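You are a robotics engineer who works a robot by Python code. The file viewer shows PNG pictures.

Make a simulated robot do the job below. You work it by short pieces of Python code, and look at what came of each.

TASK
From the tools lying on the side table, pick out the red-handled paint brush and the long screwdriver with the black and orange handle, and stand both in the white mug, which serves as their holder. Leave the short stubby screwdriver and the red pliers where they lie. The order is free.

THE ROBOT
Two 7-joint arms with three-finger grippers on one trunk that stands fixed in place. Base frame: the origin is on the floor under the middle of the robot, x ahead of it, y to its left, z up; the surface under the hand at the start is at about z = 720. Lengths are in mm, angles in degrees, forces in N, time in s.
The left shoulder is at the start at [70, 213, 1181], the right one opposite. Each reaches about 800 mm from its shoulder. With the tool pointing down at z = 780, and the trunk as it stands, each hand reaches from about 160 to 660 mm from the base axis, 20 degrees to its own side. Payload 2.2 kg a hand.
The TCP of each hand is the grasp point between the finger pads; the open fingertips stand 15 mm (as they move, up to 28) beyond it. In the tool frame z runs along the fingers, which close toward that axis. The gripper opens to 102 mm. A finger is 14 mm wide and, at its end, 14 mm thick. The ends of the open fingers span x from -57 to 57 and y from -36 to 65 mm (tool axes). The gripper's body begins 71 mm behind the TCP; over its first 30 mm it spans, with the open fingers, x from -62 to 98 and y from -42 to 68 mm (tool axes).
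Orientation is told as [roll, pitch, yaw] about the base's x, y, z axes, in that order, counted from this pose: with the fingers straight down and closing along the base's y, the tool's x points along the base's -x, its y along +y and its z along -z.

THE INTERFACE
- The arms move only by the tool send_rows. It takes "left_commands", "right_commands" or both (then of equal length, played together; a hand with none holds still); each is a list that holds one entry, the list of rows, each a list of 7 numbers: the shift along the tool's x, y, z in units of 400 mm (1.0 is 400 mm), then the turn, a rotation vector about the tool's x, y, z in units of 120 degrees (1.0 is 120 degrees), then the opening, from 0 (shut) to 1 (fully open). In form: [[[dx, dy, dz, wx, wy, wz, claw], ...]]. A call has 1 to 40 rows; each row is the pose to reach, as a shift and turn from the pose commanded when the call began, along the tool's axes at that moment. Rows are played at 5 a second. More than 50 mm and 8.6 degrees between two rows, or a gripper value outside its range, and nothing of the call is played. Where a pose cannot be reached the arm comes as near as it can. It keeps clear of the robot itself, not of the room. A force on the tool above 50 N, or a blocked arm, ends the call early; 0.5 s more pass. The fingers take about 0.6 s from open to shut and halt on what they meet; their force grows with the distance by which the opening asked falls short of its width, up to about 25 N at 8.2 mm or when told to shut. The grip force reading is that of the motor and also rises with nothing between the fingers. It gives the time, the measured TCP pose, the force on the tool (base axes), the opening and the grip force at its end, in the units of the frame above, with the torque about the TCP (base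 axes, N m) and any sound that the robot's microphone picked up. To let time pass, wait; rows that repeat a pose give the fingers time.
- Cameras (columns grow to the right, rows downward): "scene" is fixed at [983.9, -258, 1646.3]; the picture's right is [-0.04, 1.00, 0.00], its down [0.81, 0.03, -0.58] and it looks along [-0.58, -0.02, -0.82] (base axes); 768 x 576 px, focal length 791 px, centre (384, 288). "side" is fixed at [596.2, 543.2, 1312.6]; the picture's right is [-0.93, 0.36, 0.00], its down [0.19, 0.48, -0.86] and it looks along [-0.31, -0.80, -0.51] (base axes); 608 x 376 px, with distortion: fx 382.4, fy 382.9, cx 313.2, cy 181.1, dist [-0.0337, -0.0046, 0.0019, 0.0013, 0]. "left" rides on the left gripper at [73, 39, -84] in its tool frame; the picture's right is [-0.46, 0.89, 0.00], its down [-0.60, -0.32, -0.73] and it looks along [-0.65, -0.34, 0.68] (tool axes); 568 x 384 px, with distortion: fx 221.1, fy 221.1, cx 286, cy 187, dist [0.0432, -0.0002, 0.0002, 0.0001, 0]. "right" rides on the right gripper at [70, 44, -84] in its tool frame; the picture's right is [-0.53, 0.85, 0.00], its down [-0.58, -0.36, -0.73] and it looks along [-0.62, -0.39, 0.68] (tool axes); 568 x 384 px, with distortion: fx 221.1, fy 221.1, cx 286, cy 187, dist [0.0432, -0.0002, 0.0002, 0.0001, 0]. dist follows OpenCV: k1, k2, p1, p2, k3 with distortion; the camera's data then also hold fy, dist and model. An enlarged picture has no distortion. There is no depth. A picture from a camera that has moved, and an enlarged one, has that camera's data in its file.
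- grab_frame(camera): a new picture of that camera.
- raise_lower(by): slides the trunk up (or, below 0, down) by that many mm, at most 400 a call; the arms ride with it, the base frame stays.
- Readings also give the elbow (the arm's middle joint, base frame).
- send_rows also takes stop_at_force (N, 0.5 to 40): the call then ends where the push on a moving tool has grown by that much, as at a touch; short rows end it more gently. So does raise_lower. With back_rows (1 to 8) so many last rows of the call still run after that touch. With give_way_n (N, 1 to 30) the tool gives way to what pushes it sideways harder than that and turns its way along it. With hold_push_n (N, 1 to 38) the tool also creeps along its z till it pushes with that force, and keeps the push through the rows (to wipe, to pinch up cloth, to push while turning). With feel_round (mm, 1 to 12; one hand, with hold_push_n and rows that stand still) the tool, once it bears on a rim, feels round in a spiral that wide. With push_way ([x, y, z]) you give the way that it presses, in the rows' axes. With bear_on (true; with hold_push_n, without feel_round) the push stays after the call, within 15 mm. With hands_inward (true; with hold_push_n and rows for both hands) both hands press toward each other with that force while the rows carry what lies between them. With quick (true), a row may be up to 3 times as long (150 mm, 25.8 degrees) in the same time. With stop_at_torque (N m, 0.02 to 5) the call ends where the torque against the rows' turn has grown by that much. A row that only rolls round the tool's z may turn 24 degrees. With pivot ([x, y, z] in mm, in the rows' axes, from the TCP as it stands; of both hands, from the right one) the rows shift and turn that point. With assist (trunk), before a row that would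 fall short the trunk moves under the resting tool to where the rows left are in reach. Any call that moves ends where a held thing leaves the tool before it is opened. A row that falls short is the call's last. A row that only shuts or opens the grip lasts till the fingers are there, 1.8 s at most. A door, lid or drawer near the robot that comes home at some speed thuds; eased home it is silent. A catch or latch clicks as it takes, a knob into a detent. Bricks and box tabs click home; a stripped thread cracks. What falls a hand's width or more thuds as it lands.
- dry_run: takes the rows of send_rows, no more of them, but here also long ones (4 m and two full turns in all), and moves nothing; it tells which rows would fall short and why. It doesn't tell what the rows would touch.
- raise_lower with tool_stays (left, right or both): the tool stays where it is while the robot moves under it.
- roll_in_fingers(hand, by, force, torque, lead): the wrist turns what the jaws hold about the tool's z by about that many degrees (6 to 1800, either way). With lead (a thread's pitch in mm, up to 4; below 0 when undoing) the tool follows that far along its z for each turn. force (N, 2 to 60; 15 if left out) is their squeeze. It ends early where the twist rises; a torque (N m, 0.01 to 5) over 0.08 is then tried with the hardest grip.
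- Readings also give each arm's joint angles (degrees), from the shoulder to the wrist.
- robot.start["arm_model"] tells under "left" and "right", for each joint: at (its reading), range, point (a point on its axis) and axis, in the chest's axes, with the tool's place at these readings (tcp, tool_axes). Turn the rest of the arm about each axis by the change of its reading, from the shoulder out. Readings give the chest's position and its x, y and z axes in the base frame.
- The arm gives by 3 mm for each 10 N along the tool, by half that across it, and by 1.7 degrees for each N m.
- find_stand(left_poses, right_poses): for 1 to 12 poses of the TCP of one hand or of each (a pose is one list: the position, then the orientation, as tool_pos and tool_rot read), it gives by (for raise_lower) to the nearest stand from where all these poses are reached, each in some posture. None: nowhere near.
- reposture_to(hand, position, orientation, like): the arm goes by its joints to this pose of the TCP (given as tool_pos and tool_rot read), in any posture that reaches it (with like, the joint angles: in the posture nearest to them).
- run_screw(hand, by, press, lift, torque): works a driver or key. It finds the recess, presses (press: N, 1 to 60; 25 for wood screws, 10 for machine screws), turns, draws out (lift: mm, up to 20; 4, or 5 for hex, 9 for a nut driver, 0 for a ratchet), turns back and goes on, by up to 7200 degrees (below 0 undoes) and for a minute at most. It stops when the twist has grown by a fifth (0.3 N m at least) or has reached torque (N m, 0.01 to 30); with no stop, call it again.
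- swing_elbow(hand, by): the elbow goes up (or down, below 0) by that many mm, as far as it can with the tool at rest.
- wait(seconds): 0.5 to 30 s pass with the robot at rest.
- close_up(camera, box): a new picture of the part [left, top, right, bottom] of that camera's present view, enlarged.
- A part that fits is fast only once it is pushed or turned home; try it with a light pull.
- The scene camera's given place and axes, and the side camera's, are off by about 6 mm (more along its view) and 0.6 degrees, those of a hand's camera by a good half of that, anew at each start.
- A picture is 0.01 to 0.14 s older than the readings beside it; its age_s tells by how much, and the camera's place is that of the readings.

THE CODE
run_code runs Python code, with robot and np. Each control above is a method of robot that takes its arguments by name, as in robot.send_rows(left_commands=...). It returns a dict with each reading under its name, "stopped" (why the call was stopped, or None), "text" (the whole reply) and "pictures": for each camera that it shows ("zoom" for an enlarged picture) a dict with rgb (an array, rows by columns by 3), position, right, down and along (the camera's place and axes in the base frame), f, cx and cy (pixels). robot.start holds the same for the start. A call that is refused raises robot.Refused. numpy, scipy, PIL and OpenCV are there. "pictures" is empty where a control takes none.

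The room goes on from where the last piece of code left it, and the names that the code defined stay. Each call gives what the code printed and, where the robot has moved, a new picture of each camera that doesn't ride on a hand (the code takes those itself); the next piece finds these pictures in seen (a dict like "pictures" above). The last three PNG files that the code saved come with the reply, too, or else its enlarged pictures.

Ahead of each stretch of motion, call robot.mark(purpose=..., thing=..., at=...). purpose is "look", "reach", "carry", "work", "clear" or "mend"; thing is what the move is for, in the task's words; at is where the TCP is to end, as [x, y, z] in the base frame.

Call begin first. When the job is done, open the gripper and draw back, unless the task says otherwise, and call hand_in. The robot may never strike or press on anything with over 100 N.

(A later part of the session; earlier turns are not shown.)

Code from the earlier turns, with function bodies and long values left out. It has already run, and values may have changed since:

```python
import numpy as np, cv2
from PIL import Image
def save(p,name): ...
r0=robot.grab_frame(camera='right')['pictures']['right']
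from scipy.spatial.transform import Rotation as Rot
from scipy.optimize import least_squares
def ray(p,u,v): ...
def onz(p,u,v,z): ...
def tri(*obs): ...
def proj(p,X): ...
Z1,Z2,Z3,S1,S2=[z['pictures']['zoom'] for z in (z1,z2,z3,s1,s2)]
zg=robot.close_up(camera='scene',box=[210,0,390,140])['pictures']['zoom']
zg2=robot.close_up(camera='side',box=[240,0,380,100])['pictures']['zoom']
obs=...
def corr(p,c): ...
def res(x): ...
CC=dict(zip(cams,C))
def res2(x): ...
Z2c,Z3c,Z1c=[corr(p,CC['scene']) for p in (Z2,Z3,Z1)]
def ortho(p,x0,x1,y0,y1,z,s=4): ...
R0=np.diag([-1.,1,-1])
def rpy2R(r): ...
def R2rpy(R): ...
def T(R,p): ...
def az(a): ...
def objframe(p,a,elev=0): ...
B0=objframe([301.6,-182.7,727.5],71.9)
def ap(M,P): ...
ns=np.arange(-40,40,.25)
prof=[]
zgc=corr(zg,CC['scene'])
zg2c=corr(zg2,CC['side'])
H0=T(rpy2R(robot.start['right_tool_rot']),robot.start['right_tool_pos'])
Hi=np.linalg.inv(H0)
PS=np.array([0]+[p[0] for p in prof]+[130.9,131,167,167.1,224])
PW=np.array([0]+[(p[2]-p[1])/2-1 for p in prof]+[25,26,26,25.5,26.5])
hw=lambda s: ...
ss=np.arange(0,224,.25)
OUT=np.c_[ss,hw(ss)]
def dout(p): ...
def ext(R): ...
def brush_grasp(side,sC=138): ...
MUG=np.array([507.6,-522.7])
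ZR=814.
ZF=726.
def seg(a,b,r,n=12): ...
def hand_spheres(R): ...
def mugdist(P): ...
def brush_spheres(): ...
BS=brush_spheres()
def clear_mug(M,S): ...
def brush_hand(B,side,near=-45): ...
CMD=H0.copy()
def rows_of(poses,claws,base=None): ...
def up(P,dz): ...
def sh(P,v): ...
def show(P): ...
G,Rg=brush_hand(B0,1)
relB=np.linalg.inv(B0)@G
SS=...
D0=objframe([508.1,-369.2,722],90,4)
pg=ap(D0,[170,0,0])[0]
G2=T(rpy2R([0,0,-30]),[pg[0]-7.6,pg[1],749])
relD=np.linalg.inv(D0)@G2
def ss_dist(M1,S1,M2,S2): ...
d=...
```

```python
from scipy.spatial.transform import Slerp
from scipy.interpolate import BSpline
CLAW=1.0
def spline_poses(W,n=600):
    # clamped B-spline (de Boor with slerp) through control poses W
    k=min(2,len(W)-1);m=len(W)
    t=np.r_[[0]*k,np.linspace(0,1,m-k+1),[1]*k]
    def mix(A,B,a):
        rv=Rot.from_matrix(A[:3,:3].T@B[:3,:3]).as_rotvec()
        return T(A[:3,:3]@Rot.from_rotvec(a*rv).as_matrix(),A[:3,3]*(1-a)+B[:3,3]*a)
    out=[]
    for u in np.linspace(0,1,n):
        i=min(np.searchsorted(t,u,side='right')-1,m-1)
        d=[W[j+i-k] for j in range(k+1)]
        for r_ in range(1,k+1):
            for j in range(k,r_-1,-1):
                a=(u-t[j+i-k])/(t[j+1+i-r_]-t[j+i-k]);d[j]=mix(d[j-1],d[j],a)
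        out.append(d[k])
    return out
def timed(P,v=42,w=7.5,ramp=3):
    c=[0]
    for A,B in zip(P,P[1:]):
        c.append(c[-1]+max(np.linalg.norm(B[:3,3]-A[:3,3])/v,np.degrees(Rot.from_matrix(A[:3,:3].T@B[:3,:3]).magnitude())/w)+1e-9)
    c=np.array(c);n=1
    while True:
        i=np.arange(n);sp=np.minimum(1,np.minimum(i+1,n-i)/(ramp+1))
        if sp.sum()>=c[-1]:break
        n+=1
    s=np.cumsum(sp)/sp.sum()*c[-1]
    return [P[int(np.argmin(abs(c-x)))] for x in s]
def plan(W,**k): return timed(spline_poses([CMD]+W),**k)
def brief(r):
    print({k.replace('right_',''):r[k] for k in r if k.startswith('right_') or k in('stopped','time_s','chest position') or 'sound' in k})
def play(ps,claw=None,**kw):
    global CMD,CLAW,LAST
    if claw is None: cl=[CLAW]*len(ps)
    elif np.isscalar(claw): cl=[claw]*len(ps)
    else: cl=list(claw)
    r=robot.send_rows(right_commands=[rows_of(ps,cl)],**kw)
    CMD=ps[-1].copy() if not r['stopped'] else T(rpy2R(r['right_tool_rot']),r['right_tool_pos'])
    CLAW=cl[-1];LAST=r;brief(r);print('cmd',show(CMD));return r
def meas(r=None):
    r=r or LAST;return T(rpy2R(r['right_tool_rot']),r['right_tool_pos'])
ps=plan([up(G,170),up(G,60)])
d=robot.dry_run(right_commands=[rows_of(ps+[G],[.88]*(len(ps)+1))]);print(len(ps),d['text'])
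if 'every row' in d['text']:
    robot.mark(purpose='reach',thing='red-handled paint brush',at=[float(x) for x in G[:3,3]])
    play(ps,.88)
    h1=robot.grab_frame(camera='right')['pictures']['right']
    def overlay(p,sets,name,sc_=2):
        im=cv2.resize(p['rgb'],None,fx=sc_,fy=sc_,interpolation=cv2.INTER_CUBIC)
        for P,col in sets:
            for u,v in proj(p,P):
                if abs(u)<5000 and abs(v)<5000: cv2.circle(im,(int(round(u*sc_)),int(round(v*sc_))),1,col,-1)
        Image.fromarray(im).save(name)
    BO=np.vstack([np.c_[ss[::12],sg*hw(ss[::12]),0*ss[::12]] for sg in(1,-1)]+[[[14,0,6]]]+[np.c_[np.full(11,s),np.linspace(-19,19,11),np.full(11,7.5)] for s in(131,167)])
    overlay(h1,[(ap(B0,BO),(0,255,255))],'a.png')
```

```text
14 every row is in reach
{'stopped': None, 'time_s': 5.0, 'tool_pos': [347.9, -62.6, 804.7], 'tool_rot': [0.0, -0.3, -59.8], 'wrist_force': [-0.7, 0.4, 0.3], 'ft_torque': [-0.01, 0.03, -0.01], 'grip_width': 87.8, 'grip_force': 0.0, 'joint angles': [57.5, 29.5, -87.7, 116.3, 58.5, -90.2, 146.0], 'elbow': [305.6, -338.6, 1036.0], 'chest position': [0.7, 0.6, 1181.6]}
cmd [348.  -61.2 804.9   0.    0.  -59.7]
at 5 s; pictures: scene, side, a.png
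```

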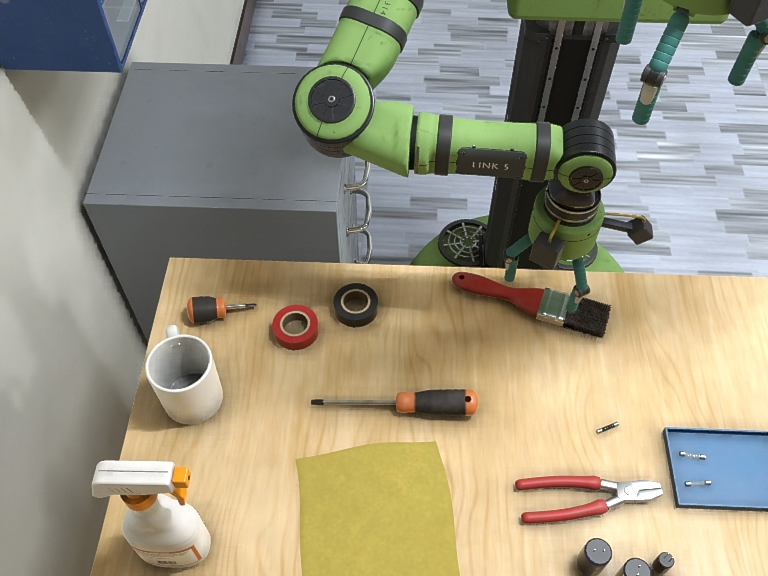

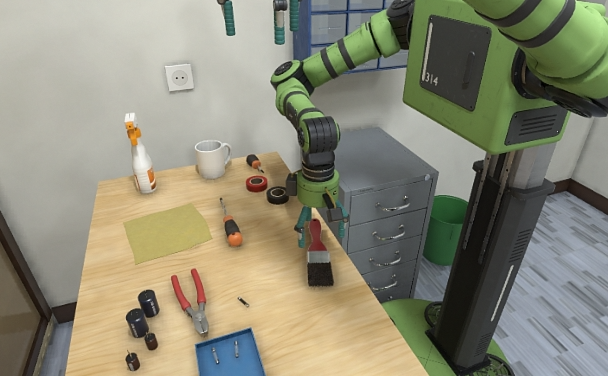

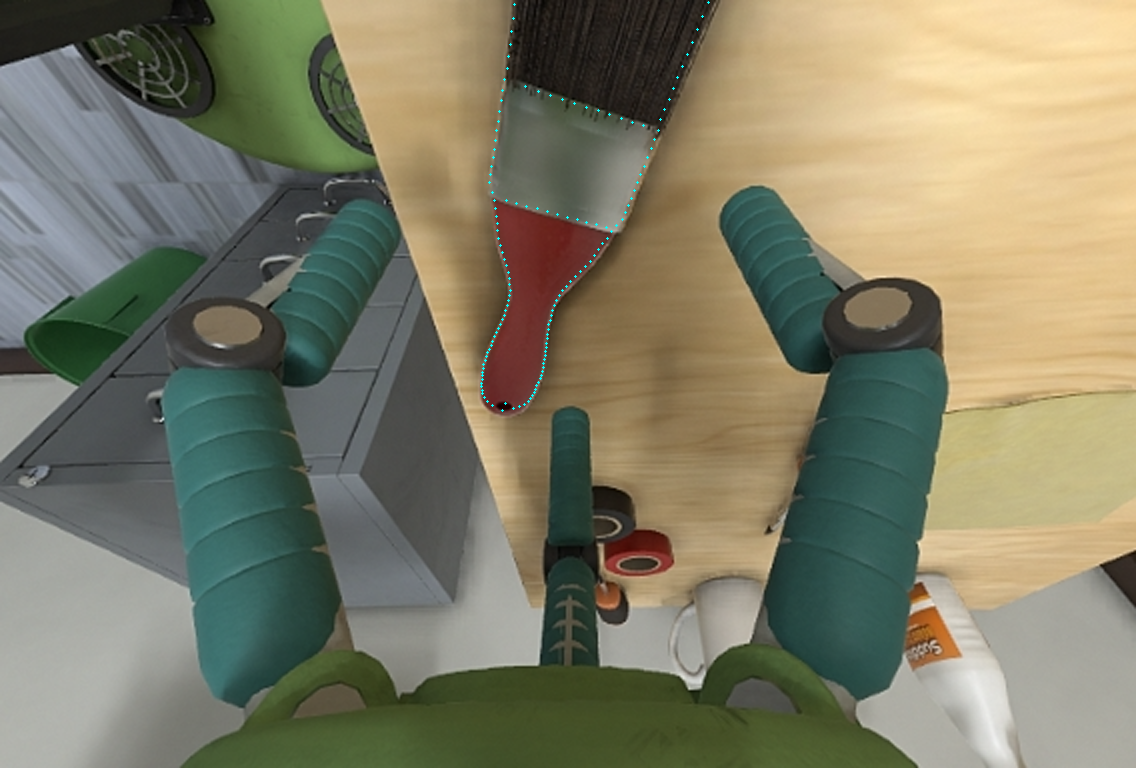

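```python
f1=-45
Bp=objframe(np.r_[MUG,ZF+14]-20*az(f1)+4*az(f1+90),f1,63)
Gp=Bp@relB
print(show(Gp),clear_mug(Bp,BS),[clear_mug(Gp,hand_spheres(R_)) for R_ in(40,44,47,50)])
Bpre=objframe(np.r_[MUG,ZR+25]-12*az(f1)+4*az(f1+90),f1,68);Gpre=Bpre@relB
ps=timed(spline_poses([G,up(G,150),sh(Gpre,[-50,150,10]),Gpre]))
print(len(ps),robot.dry_run(right_commands=[rows_of([G]+ps+[Gp],[.88]*(len(ps)+2))])['text'])
q=robot.close_up(camera='side',box=[275,190,365,265])['pictures']['zoom']
qc=corr(q,CC['side']);M=meas()
tips=np.array([az(a)*51+[0,0,ext(51)] for a in(90,210,330)])
overlay(qc,[(ap(M,tips),(255,0,0)),(ap(B0,BO),(0,255,255))],'a.png')
q2=robot.close_up(camera='right',box=[200,20,380,220])['pictures']['zoom'];save(q2,'b.png')
```

```text
[ 522.5 -540.9  863.7   55.7   36.3 -157. ] 8.748811973139386 [np.float64(5.7678052467199175), np.float64(5.592443631391707), np.float64(5.8080154642502935), np.float64(4.915864909856964)]
24 right hand would fall short: row 11, 12, 13, 14, 15, 16, 17 (row 11: joint 4, 7 at its end (1 is at the shoulder); short by 9.0 mm and 3.0 degrees; another posture of the arm reaches the last pose; with assist the robot looks for a place from which the rows are in reach)
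at 5 s; pictures: scene, side, a.png, b.png
```

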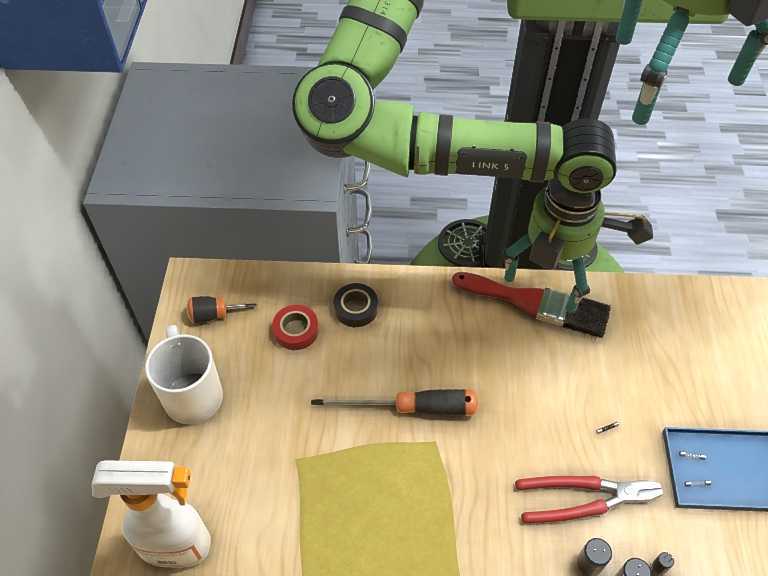

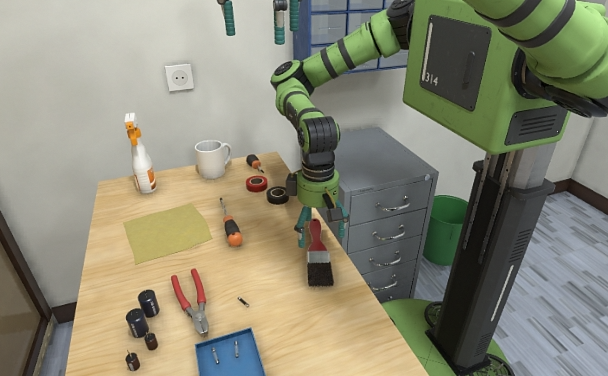

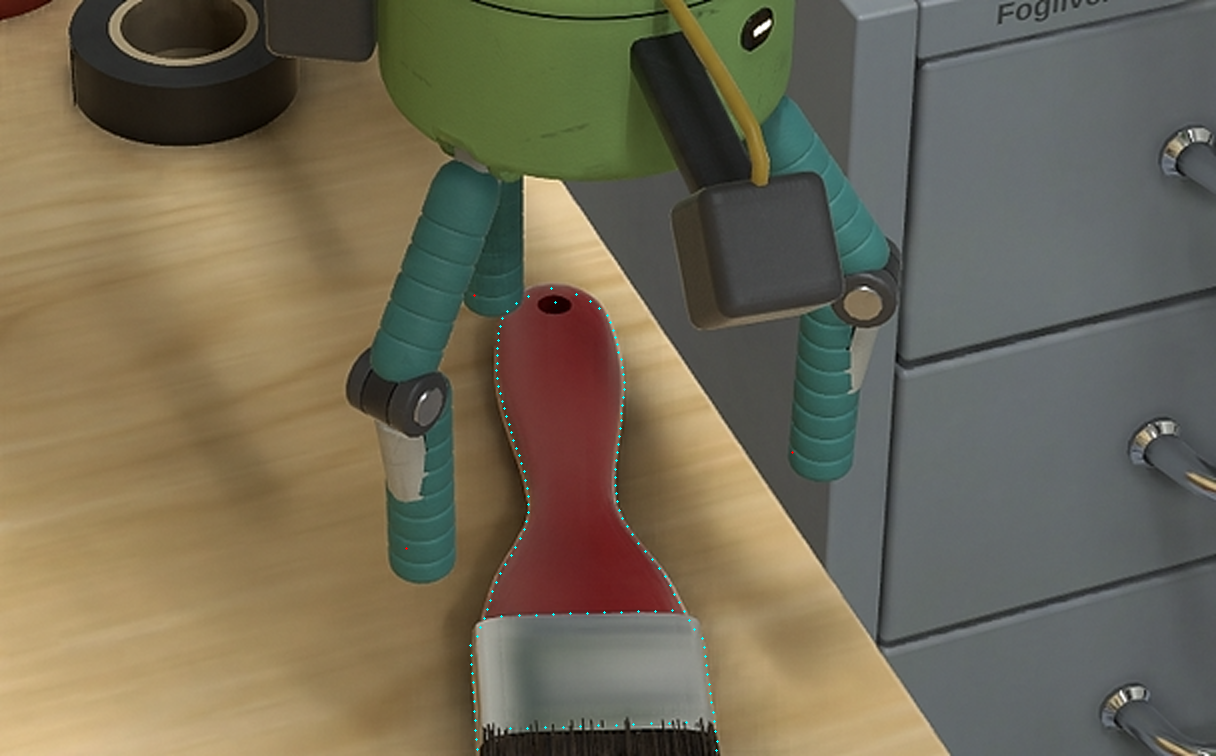

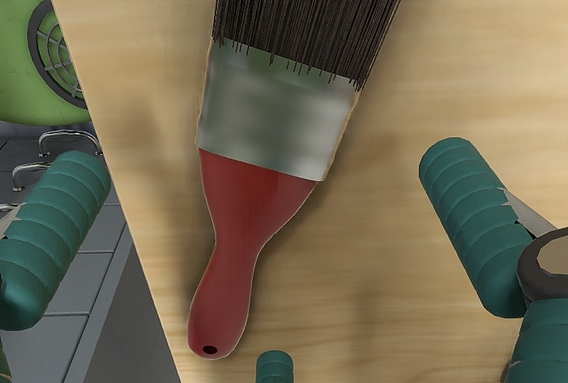

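```python
H1=meas()
q3=robot.close_up(camera='scene',box=[480,220,640,340])['pictures']['zoom']
overlay(corr(q3,CC['scene']),[(ap(H1,tips),(255,0,0))],'a.png',1)
fl=np.vstack([az(a)*51+[0,0,ext(51)-k] for a in(90,210,330) for k in range(0,50,5)])
overlay(h1,[(ap(H1,fl),(255,0,0))],'b.png')
print(ap(np.linalg.inv(H1),h1['position']),ap(np.linalg.inv(H0),r0['position']))
```

```text
[[ 71.   44.8 -85.4]] [[ 69.5  45.1 -84.5]]
at 5 s; pictures: a.png, b.png
```

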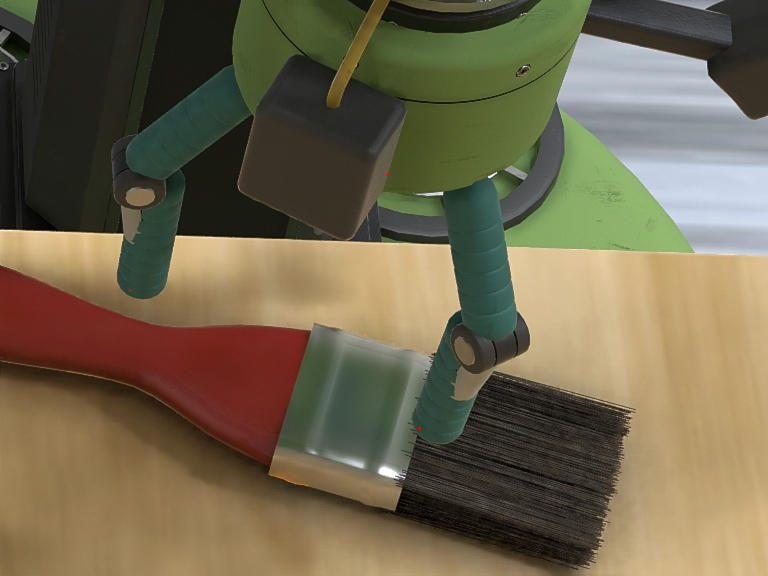

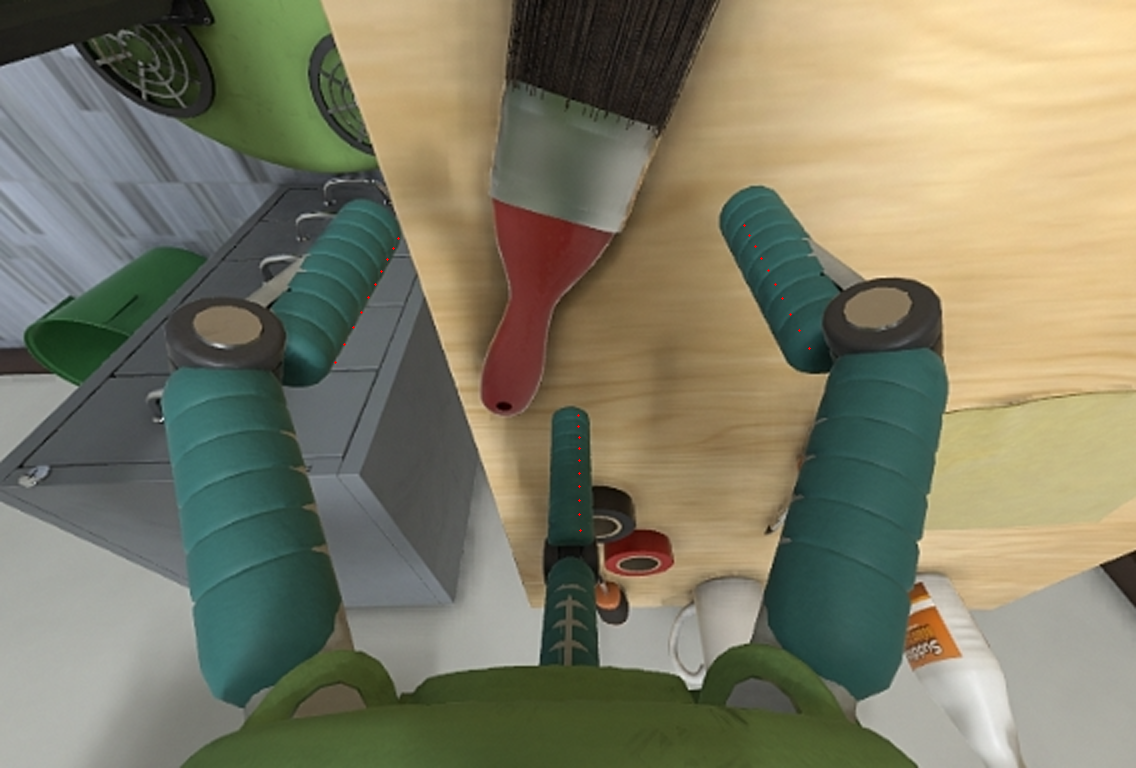

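```python
obs2={k:list(v) for k,v in obs.items()}
obs2['bhole'].append(('right1',q2,209,349))
obs2['red'].append(('right1',h1,639/2,563/2))
obs2['sdtip'].append(('right1',h1,768/2,532/2))
obs2['corner'].append(('right1',h1,531/2,607/2))
obs2['fer']=[('right1',q2,258,165),('scene',Z3,408,272),('side',q,583/2,616/2)]
fo=[(0,90,'scene',zg,548,418),(0,210,'scene',zg,219,533),(0,330,'scene',zg,264,291),(0,90,'side',zg2,291,331),(0,210,'side',zg2,182,302),(0,330,'side',zg2,316,290),
(0,330,'right',r0,250/1.5,166/1.5),(0,90,'right',r0,588/1.5,153/1.5),(0,210,'right',r0,428/1.5,326/1.5),
(1,90,'side',q,421/2,568/2),(1,330,'side',q,820/2,467/2),(1,210,'side',q,494/2,304/2),(1,210,'scene',q3,141,283),(1,90,'scene',q3,438,427),
(1,330,'right1',h1,368/2,220/2),(1,90,'right1',h1,748/2,206/2),(1,210,'right1',h1,570/2,415/2)]
cams2=['scene','side','right','left','right1']
names=list(obs2);X0=np.array([tri(*[o[1:] for o in obs2[n]])[0] for n in names]);HH=[H0,H1]
def res(x):
    C=x[:30].reshape(5,6);F=x[30:42].reshape(2,6);X=x[42:].reshape(-1,3);out=[]
    for i,n in enumerate(names):
        for c,p,u,v in obs2[n]: out+=list((proj(corr(p,C[cams2.index(c)]),X[i])[0]-[u,v])/1.3)
    for k,a,c,p,u,v in fo:
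        P=ap(HH[k],az(a+F[k,4])*F[k,3]+F[k,:3]);out+=list((proj(corr(p,C[cams2.index(c)]),P)[0]-[u,v])/2)
    for i in range(5):
        s=1 if i<2 else .55
        out+=list(C[i,:3]/(4*s))+list(C[i,3:]/(.35*s))
    out+=list((H0[:3,:3].T@C[2,:3]-H1[:3,:3].T@C[4,:3])/1)+list((H0[:3,:3].T@C[2,3:]-H1[:3,:3].T@C[4,3:])/.15)+list(F[:,5])
    return np.array(out)
r=least_squares(res,np.r_[np.zeros(30),[0,0,15,57,0,0,0,0,19,51,0,0],X0.ravel()])
C=r.x[:30].reshape(5,6);print(np.round(C,2).tolist(),r.cost);print(r.x[30:42].reshape(2,6))
for n,X in zip(names,r.x[42:].reshape(-1,3)):print(n,X)
CC2=dict(zip(cams2,C))
print('model',ap(B0,[[14,0,6],[131,0,7.5]]))
def bpose(p,a,e):
    M=objframe([0,0,0],a,e)@relB;M[:3,3]=p;return M
for mid in ([bpose([470,-200,930],55,20),bpose([510,-440,990],-10,55)],[bpose([480,-250,950],40,25)]):
    ps=timed(spline_poses([G,up(G,100)]+mid+[Gpre]))
    print(len(ps),robot.dry_run(right_commands=[rows_of([G]+ps+[Gp],[.88]*(len(ps)+2))])['text'])
```

```text
[[-2.87, 0.64, 1.24, 0.14, 0.17, 0.11], [-2.58, 0.96, -1.42, 0.39, 0.34, -0.1], [0.03, 0.62, -0.16, 0.08, -0.03, 0.07], [0.98, -0.77, 0.68, -0.08, -0.08, -0.08], [0.65, 0.23, -0.46, -0.02, -0.08, -0.01]] 12.451482556679156
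[[ 3.9  1.4 12.2 58.7  0.3  0. ]
 [ 6.2  0.5 17.6 52.5  0.4  0. ]]
corner [ 276.1 -597.9  720.2]
stub [ 359.7 -457.   727.5]
sdtip [ 507.4 -367.9  724.4]
sdhole [ 509.3 -166.3  751.5]
red [ 396.3 -398.2  739.4]
black [ 356.6 -317.6  739.3]
cl1 [ 585.2 -379.8  720.2]
cl2 [ 555.2 -205.2  721.3]
cl3 [ 729.9 -175.3  721.7]
cl4 [ 761.2 -349.3  720.9]
bhole [ 306.  -168.6  735.3]
fuse [528.3  13.9 722.8]
fer [342.3 -58.6 734.8]
model [[ 305.9 -169.4  733.5]
 [ 342.3  -58.2  735. ]]
24 every row is in reach
23 every row is in reach
at 5 s; pictures: scene, side
```

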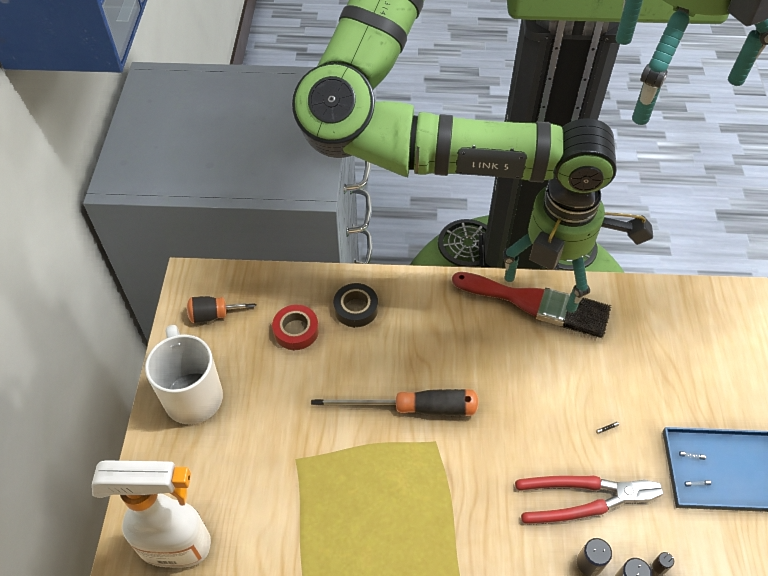

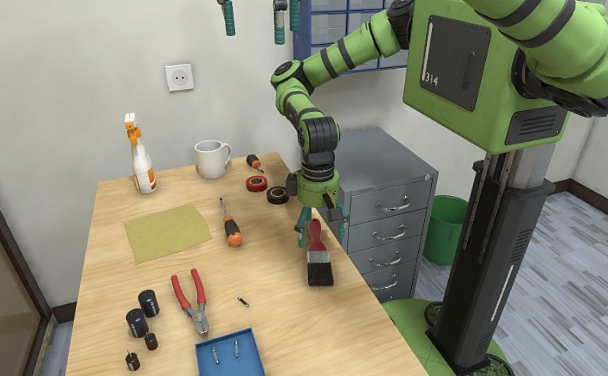

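```python
CC=CC2
OFF=T(np.eye(3),[4.8,0.5,0]);OFFi=np.linalg.inv(OFF)
def ext(R): return 15+np.sqrt(48**2-(R-26.8)**2)-np.sqrt(48**2-33**2)
G=G@OFFi;G[2,3]=747.3
robot.mark(purpose='reach',thing='red-handled paint brush',at=[float(x) for x in G[:3,3]])
ps=plan([up(G,25),G],v=22,ramp=2)
play(ps+[G]*4,[.88]*len(ps)+[.74,.62,.45,.45])
h2=robot.grab_frame(camera='right')['pictures']['right']
overlay(h2,[(ap(B0,BO),(0,255,255))],'a.png')
q=robot.close_up(camera='side',box=[275,205,365,295])['pictures']['zoom'];overlay(corr(q,CC['side']),[(ap(B0,BO),(0,255,255))],'b.png')
```

```text
{'stopped': None, 'time_s': 7.6, 'tool_pos': [349.1, -66.7, 747.6], 'tool_rot': [0.1, -0.3, -59.8], 'wrist_force': [0.1, -0.1, -0.3], 'mean force': [0.2, 0.11, 0.24], 'ft_torque': [0.0, -0.04, 0.0], 'grip_width': 61.6, 'grip_force': 23.1, 'joint angles': [52.2, 29.0, -90.5, 108.8, 52.2, -83.5, 142.0], 'elbow': [288.5, -330.4, 1008.7], 'chest position': [0.7, 0.6, 1181.6]}
cmd [350.  -65.6 747.3   0.    0.  -59.7]
at 8 s; pictures: scene, side, a.png, b.png
```

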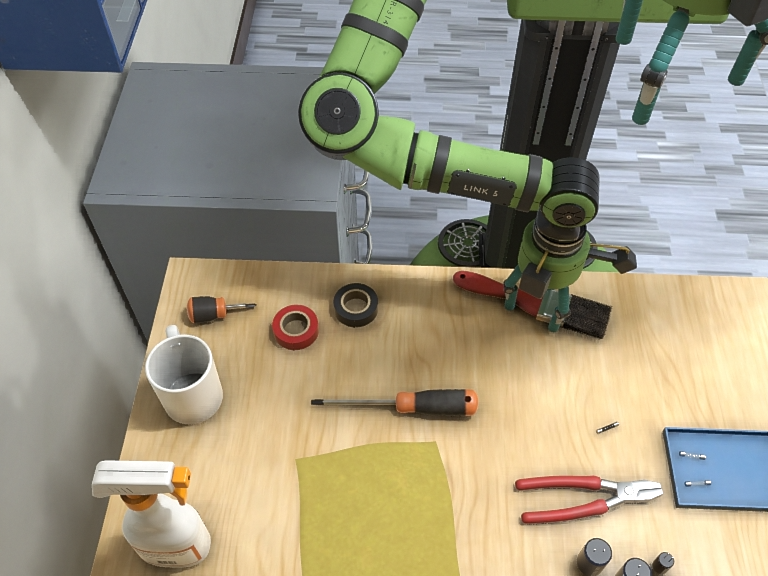

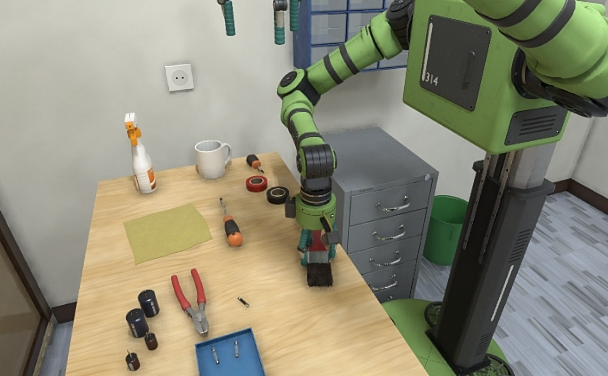

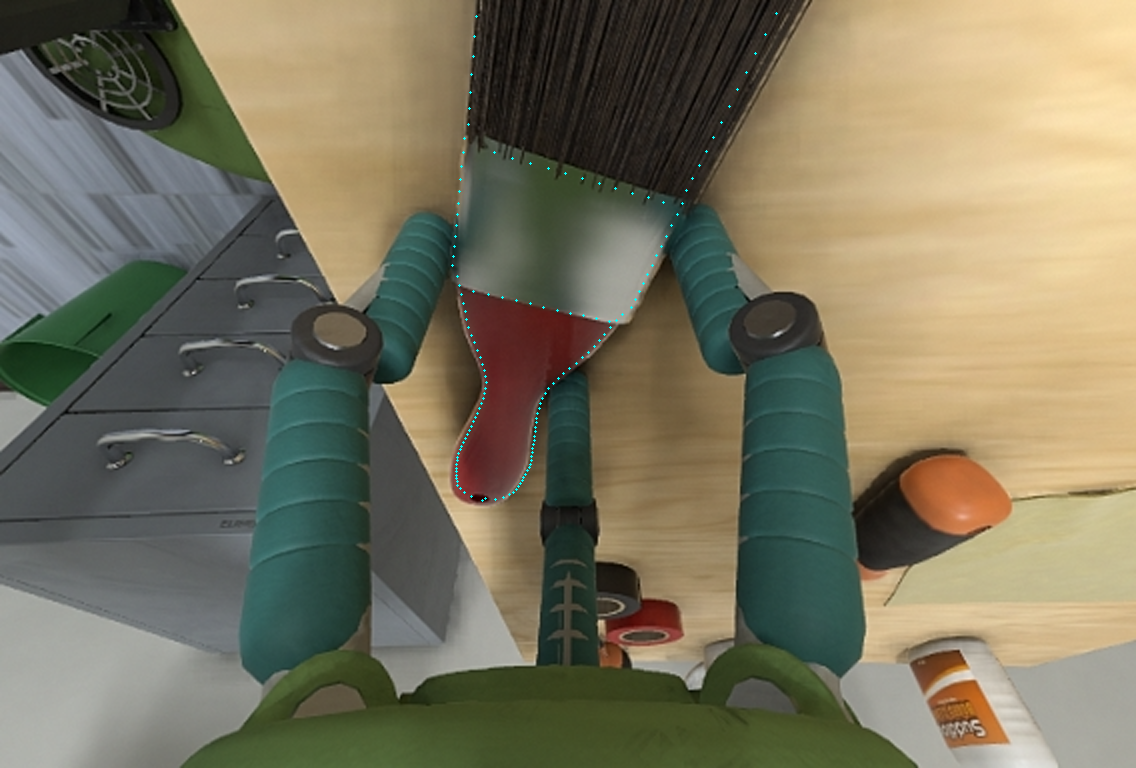

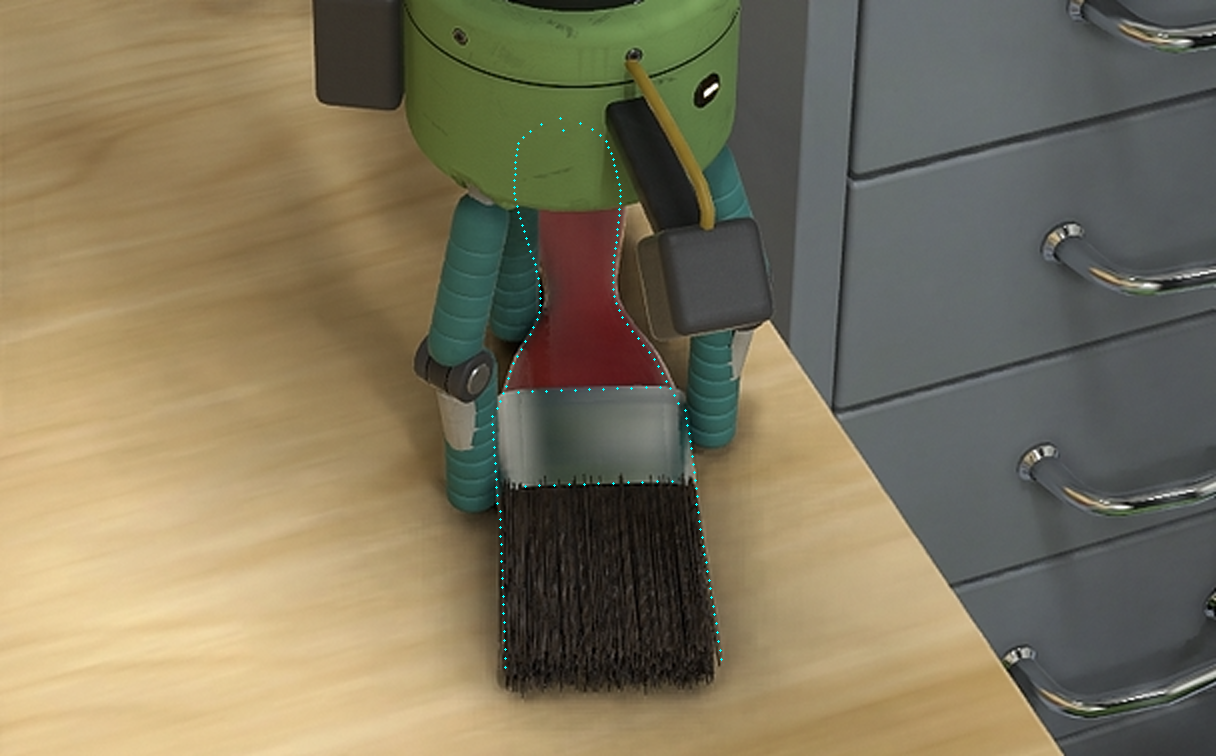

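```python
MUG=np.array([507.1,-521.5]);ZR=815.;ZF=727.
relB=np.linalg.inv(sh(B0,[0,1,0]))@G
Bp=objframe(np.r_[MUG,ZF+14]-20*az(f1)+4*az(f1+90),f1,63);Gp=Bp@relB
Bpre=objframe(np.r_[MUG,ZR+25]-8*az(f1)+4*az(f1+90),f1,68);Gpre=Bpre@relB
ps=plan([up(G,130),bpose([490,-300,1000],35,30),Gpre],v=40,w=7,ramp=4)
for P in ps:
    Bq=P@np.linalg.inv(relB);print(P[:3,3],Bq[:3,3],round(clear_mug(Bq,BS)))
d=robot.dry_run(right_commands=[rows_of(ps+[Gp],[.45]*(len(ps)+1))]);print(len(ps),d['text'])
if 'every row' in d['text'] and min(clear_mug(P@np.linalg.inv(relB),BS) for P in ps)>15:
    robot.mark(purpose='carry',thing='red-handled paint brush',at=[float(x) for x in Gp[:3,3]])
    play(ps)
    RIM=np.array([np.r_[MUG,ZR]+40.4*az(a) for a in range(0,360,10)])
    def views(sets,sbox=[120,230,300,440],dbox=[140,50,280,190]):
        global vh,vs,vd
        vh=robot.grab_frame(camera='right')['pictures']['right'];overlay(vh,sets,'a.png')
        vs=corr(robot.close_up(camera='scene',box=sbox)['pictures']['zoom'],CC['scene']);overlay(vs,sets,'b.png',1)
        vd=corr(robot.close_up(camera='side',box=dbox)['pictures']['zoom'],CC['side']);overlay(vd,sets,'c.png',2)
    views([(ap(meas()@np.linalg.inv(relB),BO),(0,255,255)),(RIM,(255,0,0))],sbox=[20,240,300,450])
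```

```text
[350.  -65.7 755.1] [ 301.6 -181.8  735.2] 354
[350.6 -66.6 771. ] [ 301.9 -182.6  750.9] 353
[352.5 -69.8 794.3] [ 302.9 -185.2  773.3] 351
[357.3 -77.9 824.3] [ 305.5 -191.9  801.1] 343
[367.1 -94.2 859. ] [ 310.9 -205.1  831.3] 330
[ 380.6 -116.8  889.2] [ 318.8 -222.8  855.1] 312
[ 396.4 -143.4  913.6] [ 328.7 -242.9  872.2] 292
[ 413.8 -172.5  933. ] [ 340.4 -264.1  883.8] 270
[ 432.  -204.5  948.7] [ 353.3 -286.3  891.1] 247
[ 446.1 -234.2  959.2] [ 363.2 -305.6  894. ] 226
[ 457.3 -261.8  966.2] [ 371.7 -322.6  894.1] 208
[ 466.2 -287.1  970.8] [ 379.5 -337.7  892.4] 191
[ 473.6 -310.6  973.8] [ 387.2 -351.4  889.7] 175
[ 480.3 -334.1  975.8] [ 395.5 -365.   886. ] 159
[ 486.2 -357.4  976.9] [ 404.5 -378.6  881.6] 142
[ 491.3 -379.1  977.2] [ 413.7 -391.6  877. ] 126
[ 495.8 -400.2  976.9] [ 423.4 -404.7  872.2] 110
[ 499.8 -420.7  976.1] [ 433.6 -417.9  867.4] 94
[ 503.6 -441.8  974.8] [ 444.8 -432.2  862.3] 78
[ 506.9 -462.   973.2] [ 456.2 -446.8  857.4] 61
[ 509.8 -481.3  971.3] [ 467.5 -461.6  852.9] 46
[ 512.6 -501.   969.1] [ 479.6 -477.7  848.3] 34
[ 514.6 -516.5  967.1] [ 489.2 -491.1  844.9] 30
[ 516.2 -529.1  965.3] [ 497.2 -502.5  842.3] 32
[ 517.1 -537.   964.2] [ 502.2 -510.   840.6] 35
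[ 517.5 -540.2  963.7] [ 504.3 -513.   840. ] 37
26 every row is in reach
{'stopped': None, 'time_s': 14.1, 'tool_pos': [516.1, -539.8, 964.4], 'tool_rot': [61.5, 37.9, -153.5], 'wrist_force': [0.3, 0.8, -0.8], 'ft_torque': [0.0, 0.03, -0.01], 'grip_width': 61.6, 'grip_force': 23.6, 'joint angles': [6.4, 28.2, 16.2, 108.9, -11.6, -65.0, 168.9], 'elbow': [124.7, -364.0, 924.8], 'chest position': [0.8, 0.5, 1182.1]}
cmd [ 517.5 -540.2  963.7   61.6   38.  -153.4]
at 14 s; pictures: scene, side, a.png, b.png, c.png
```

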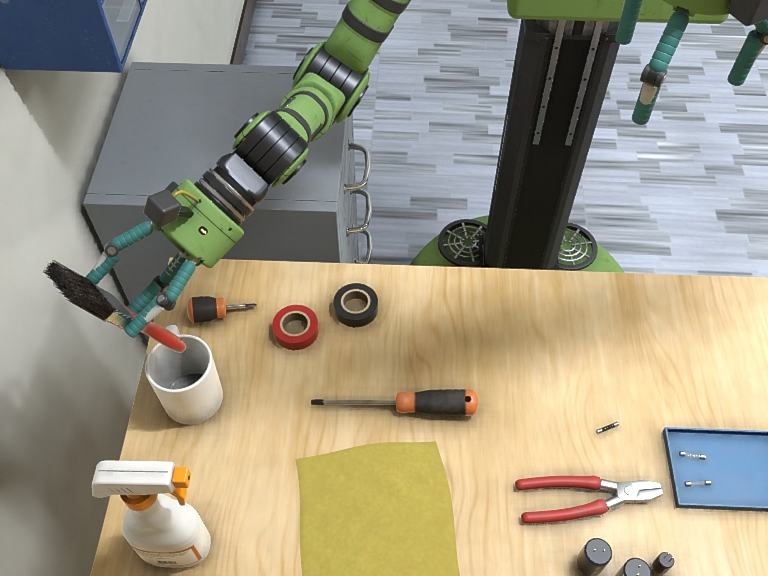

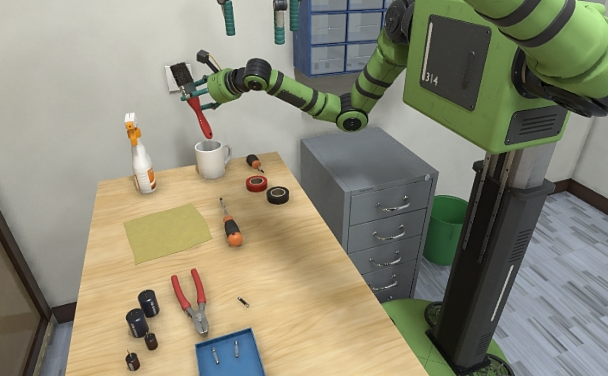

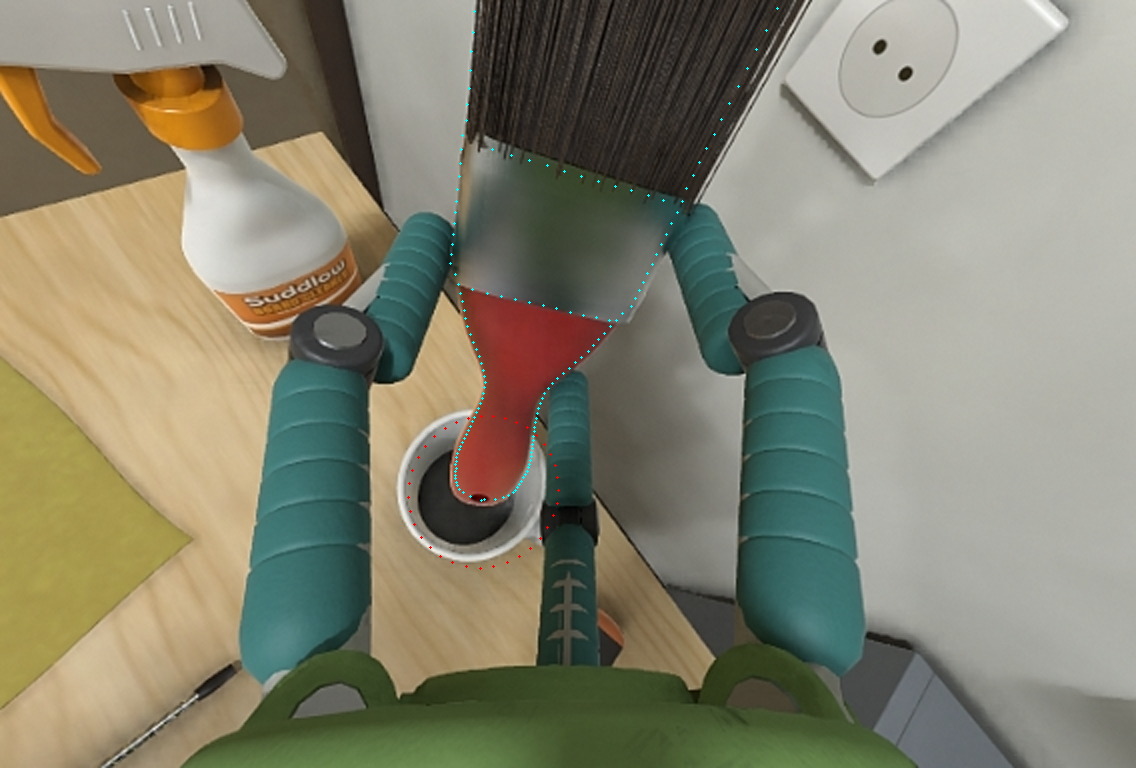

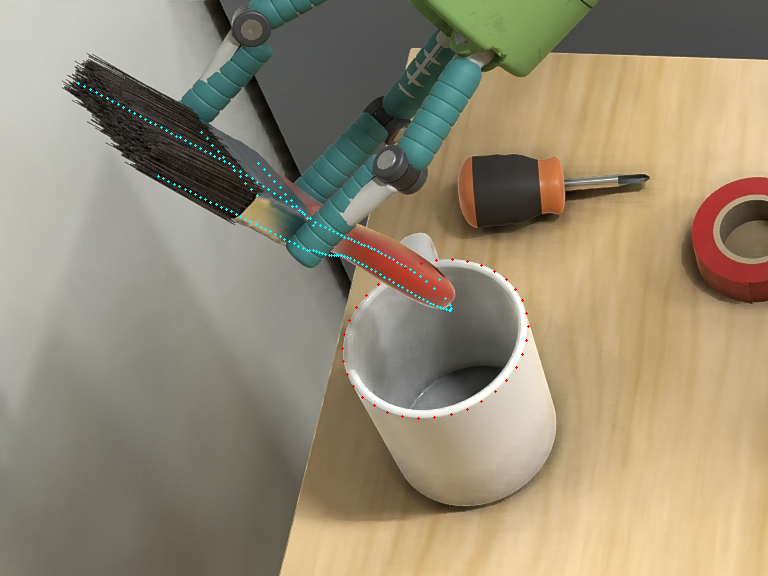

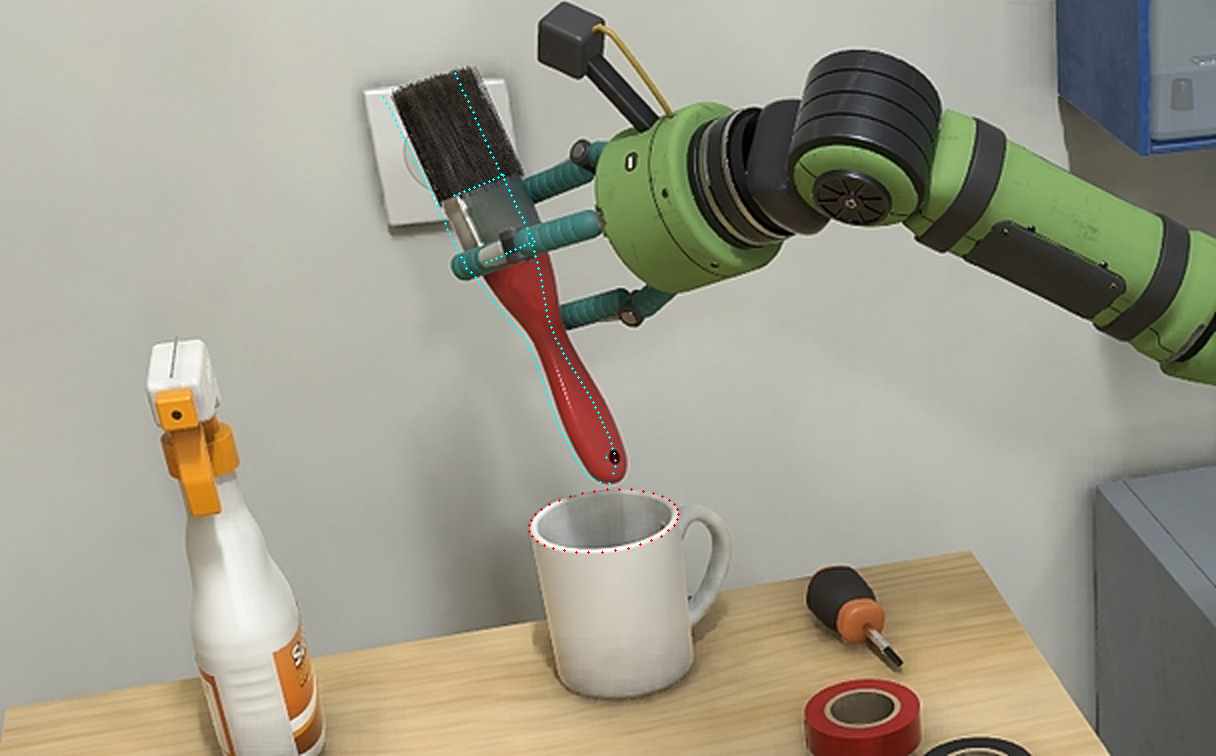

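```python
zm=robot.close_up(camera='right',box=[180,195,300,290])['pictures']['zoom'];save(zm,'a.png')
print('hole',tri((vd,614/2,457/2),(vs,424,267)),ap(CMD@np.linalg.inv(relB),[14,0,7.5]))
pts=[(398,490),(408,447),(440,418),(468,411),(410,528),(435,552),(472,562),(510,552)]
def fitc(p,pts,z,R=None):
    Q=np.array([onz(p,u,v,z)[:2] for u,v in pts])
    r=least_squares(lambda x:np.hypot(*(Q-x[:2]).T)-(R or x[2]),[*MUG,38]);return r.x,r.fun
print(fitc(vh,np.array(pts)/2,ZR))
for z in (722,727,732,740,750):
    print(z,fitc(vh,np.array([(419,495),(428,467),(447,451),(431,528),(467,544),(497,533),(513,505)])/2,z)[0],[np.hypot(*(onz(vs,u,v,z)[:2]-MUG)).round(1) for u,v in[(412,405),(440,379),(470,368),(498,368)]])
```

```text
hole (array([ 496. , -520.4,  852.8]), [1.4, 1.4]) [[ 503.1 -511.8  855.8]]
(array([ 512.8, -519.6,   40.8]), array([-0.1,  1. ,  0.4, -0.9, -0.5, -0.4,  0.1,  0.5]))
722 [ 514.6 -520.3   35. ] [np.float64(36.8), np.float64(37.4), np.float64(37.5), np.float64(37.0)]
727 [ 514.4 -519.9   34.5] [np.float64(34.3), np.float64(34.3), np.float64(34.4), np.float64(34.5)]
732 [ 514.1 -519.5   34. ] [np.float64(31.9), np.float64(31.2), np.float64(31.4), np.float64(32.1)]
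740 [ 513.8 -518.8   33.2] [np.float64(28.4), np.float64(26.3), np.float64(26.7), np.float64(28.4)]
750 [ 513.3 -517.9   32.2] [np.float64(24.6), np.float64(20.2), np.float64(20.9), np.float64(24.5)]
at 14 s; pictures: a.png
```

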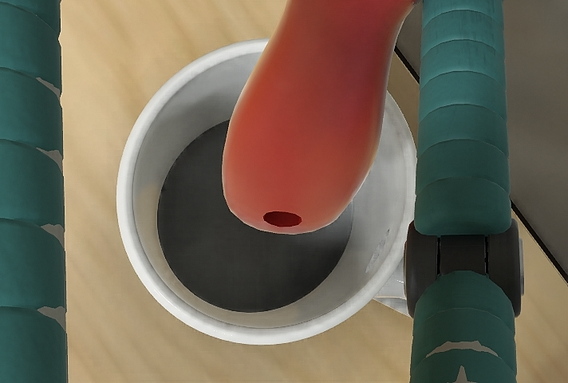

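```python
DM=np.array([5.5,2.5,0])
for th,dd,h,l in [(27,-20,14,4),(29,-19,12,5),(30,-20,12,5),(30,-21,10,6)]:
    Bq=objframe(np.r_[MUG,ZF+h]+dd*az(f1)+l*az(f1+90),f1,90-th)
    print(th,dd,h,l,round(clear_mug(Bq,BS),1),[round(clear_mug(Bq@relB@OFF,hand_spheres(R_)),1) for R_ in(40,44,47,50)])
Bp=objframe(np.r_[MUG,ZF+12]-20*az(f1)+5*az(f1+90),f1,61);Gp=sh(Bp@relB,DM)
Bm=objframe(np.r_[MUG,ZR-15]-8*az(f1)+5*az(f1+90),f1,66)
ps=plan([sh(Bm@relB,DM),Gp],v=18,ramp=3)
print([(round(clear_mug(sh(P,-DM)@np.linalg.inv(relB),BS)),round(clear_mug(sh(P,-DM)@OFF,hand_spheres(40)))) for P in ps])
d=robot.dry_run(right_commands=[rows_of(ps,[.45]*len(ps))]);print(len(ps),d['text'])
if 'every row' in d['text']:
    robot.mark(purpose='carry',thing='red-handled paint brush',at=[float(x) for x in Gp[:3,3]])
    play(ps)
    views([(ap(Bp,BO),(0,255,255)),(RIM,(255,0,0))],sbox=[60,270,290,440],dbox=[150,80,280,190])
```

```text
27 -20 14 4 8.7 [np.float64(5.2), np.float64(5.1), np.float64(5.4), np.float64(3.9)]
29 -19 12 5 3.6 [np.float64(1.0), np.float64(1.7), np.float64(2.8), np.float64(3.3)]
30 -20 12 5 3.0 [np.float64(0.4), np.float64(1.3), np.float64(2.6), np.float64(3.5)]
30 -21 10 6 2.3 [np.float64(0.9), np.float64(2.5), np.float64(4.0), np.float64(1.6)]
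[(33, 98), (28, 89), (23, 76), (18, 58), (16, 41), (14, 24), (10, 11), (6, 4), (4, 2)]
9 every row is in reach
{'stopped': None, 'time_s': 16.3, 'tool_pos': [526.2, -540.3, 859.9], 'tool_rot': [53.6, 35.6, -158.5], 'wrist_force': [0.6, 0.2, -1.0], 'ft_torque': [-0.02, 0.01, -0.01], 'grip_width': 61.6, 'grip_force': 23.5, 'joint angles': [12.9, 7.5, 30.1, 94.4, -16.5, -50.1, 149.3], 'elbow': [161.2, -268.5, 896.1], 'chest position': [0.9, 0.5, 1182.0]}
cmd [ 525.7 -539.1  858.3   53.4   35.5 -158.3]
at 16 s; pictures: scene, side, a.png, b.png, c.png
```

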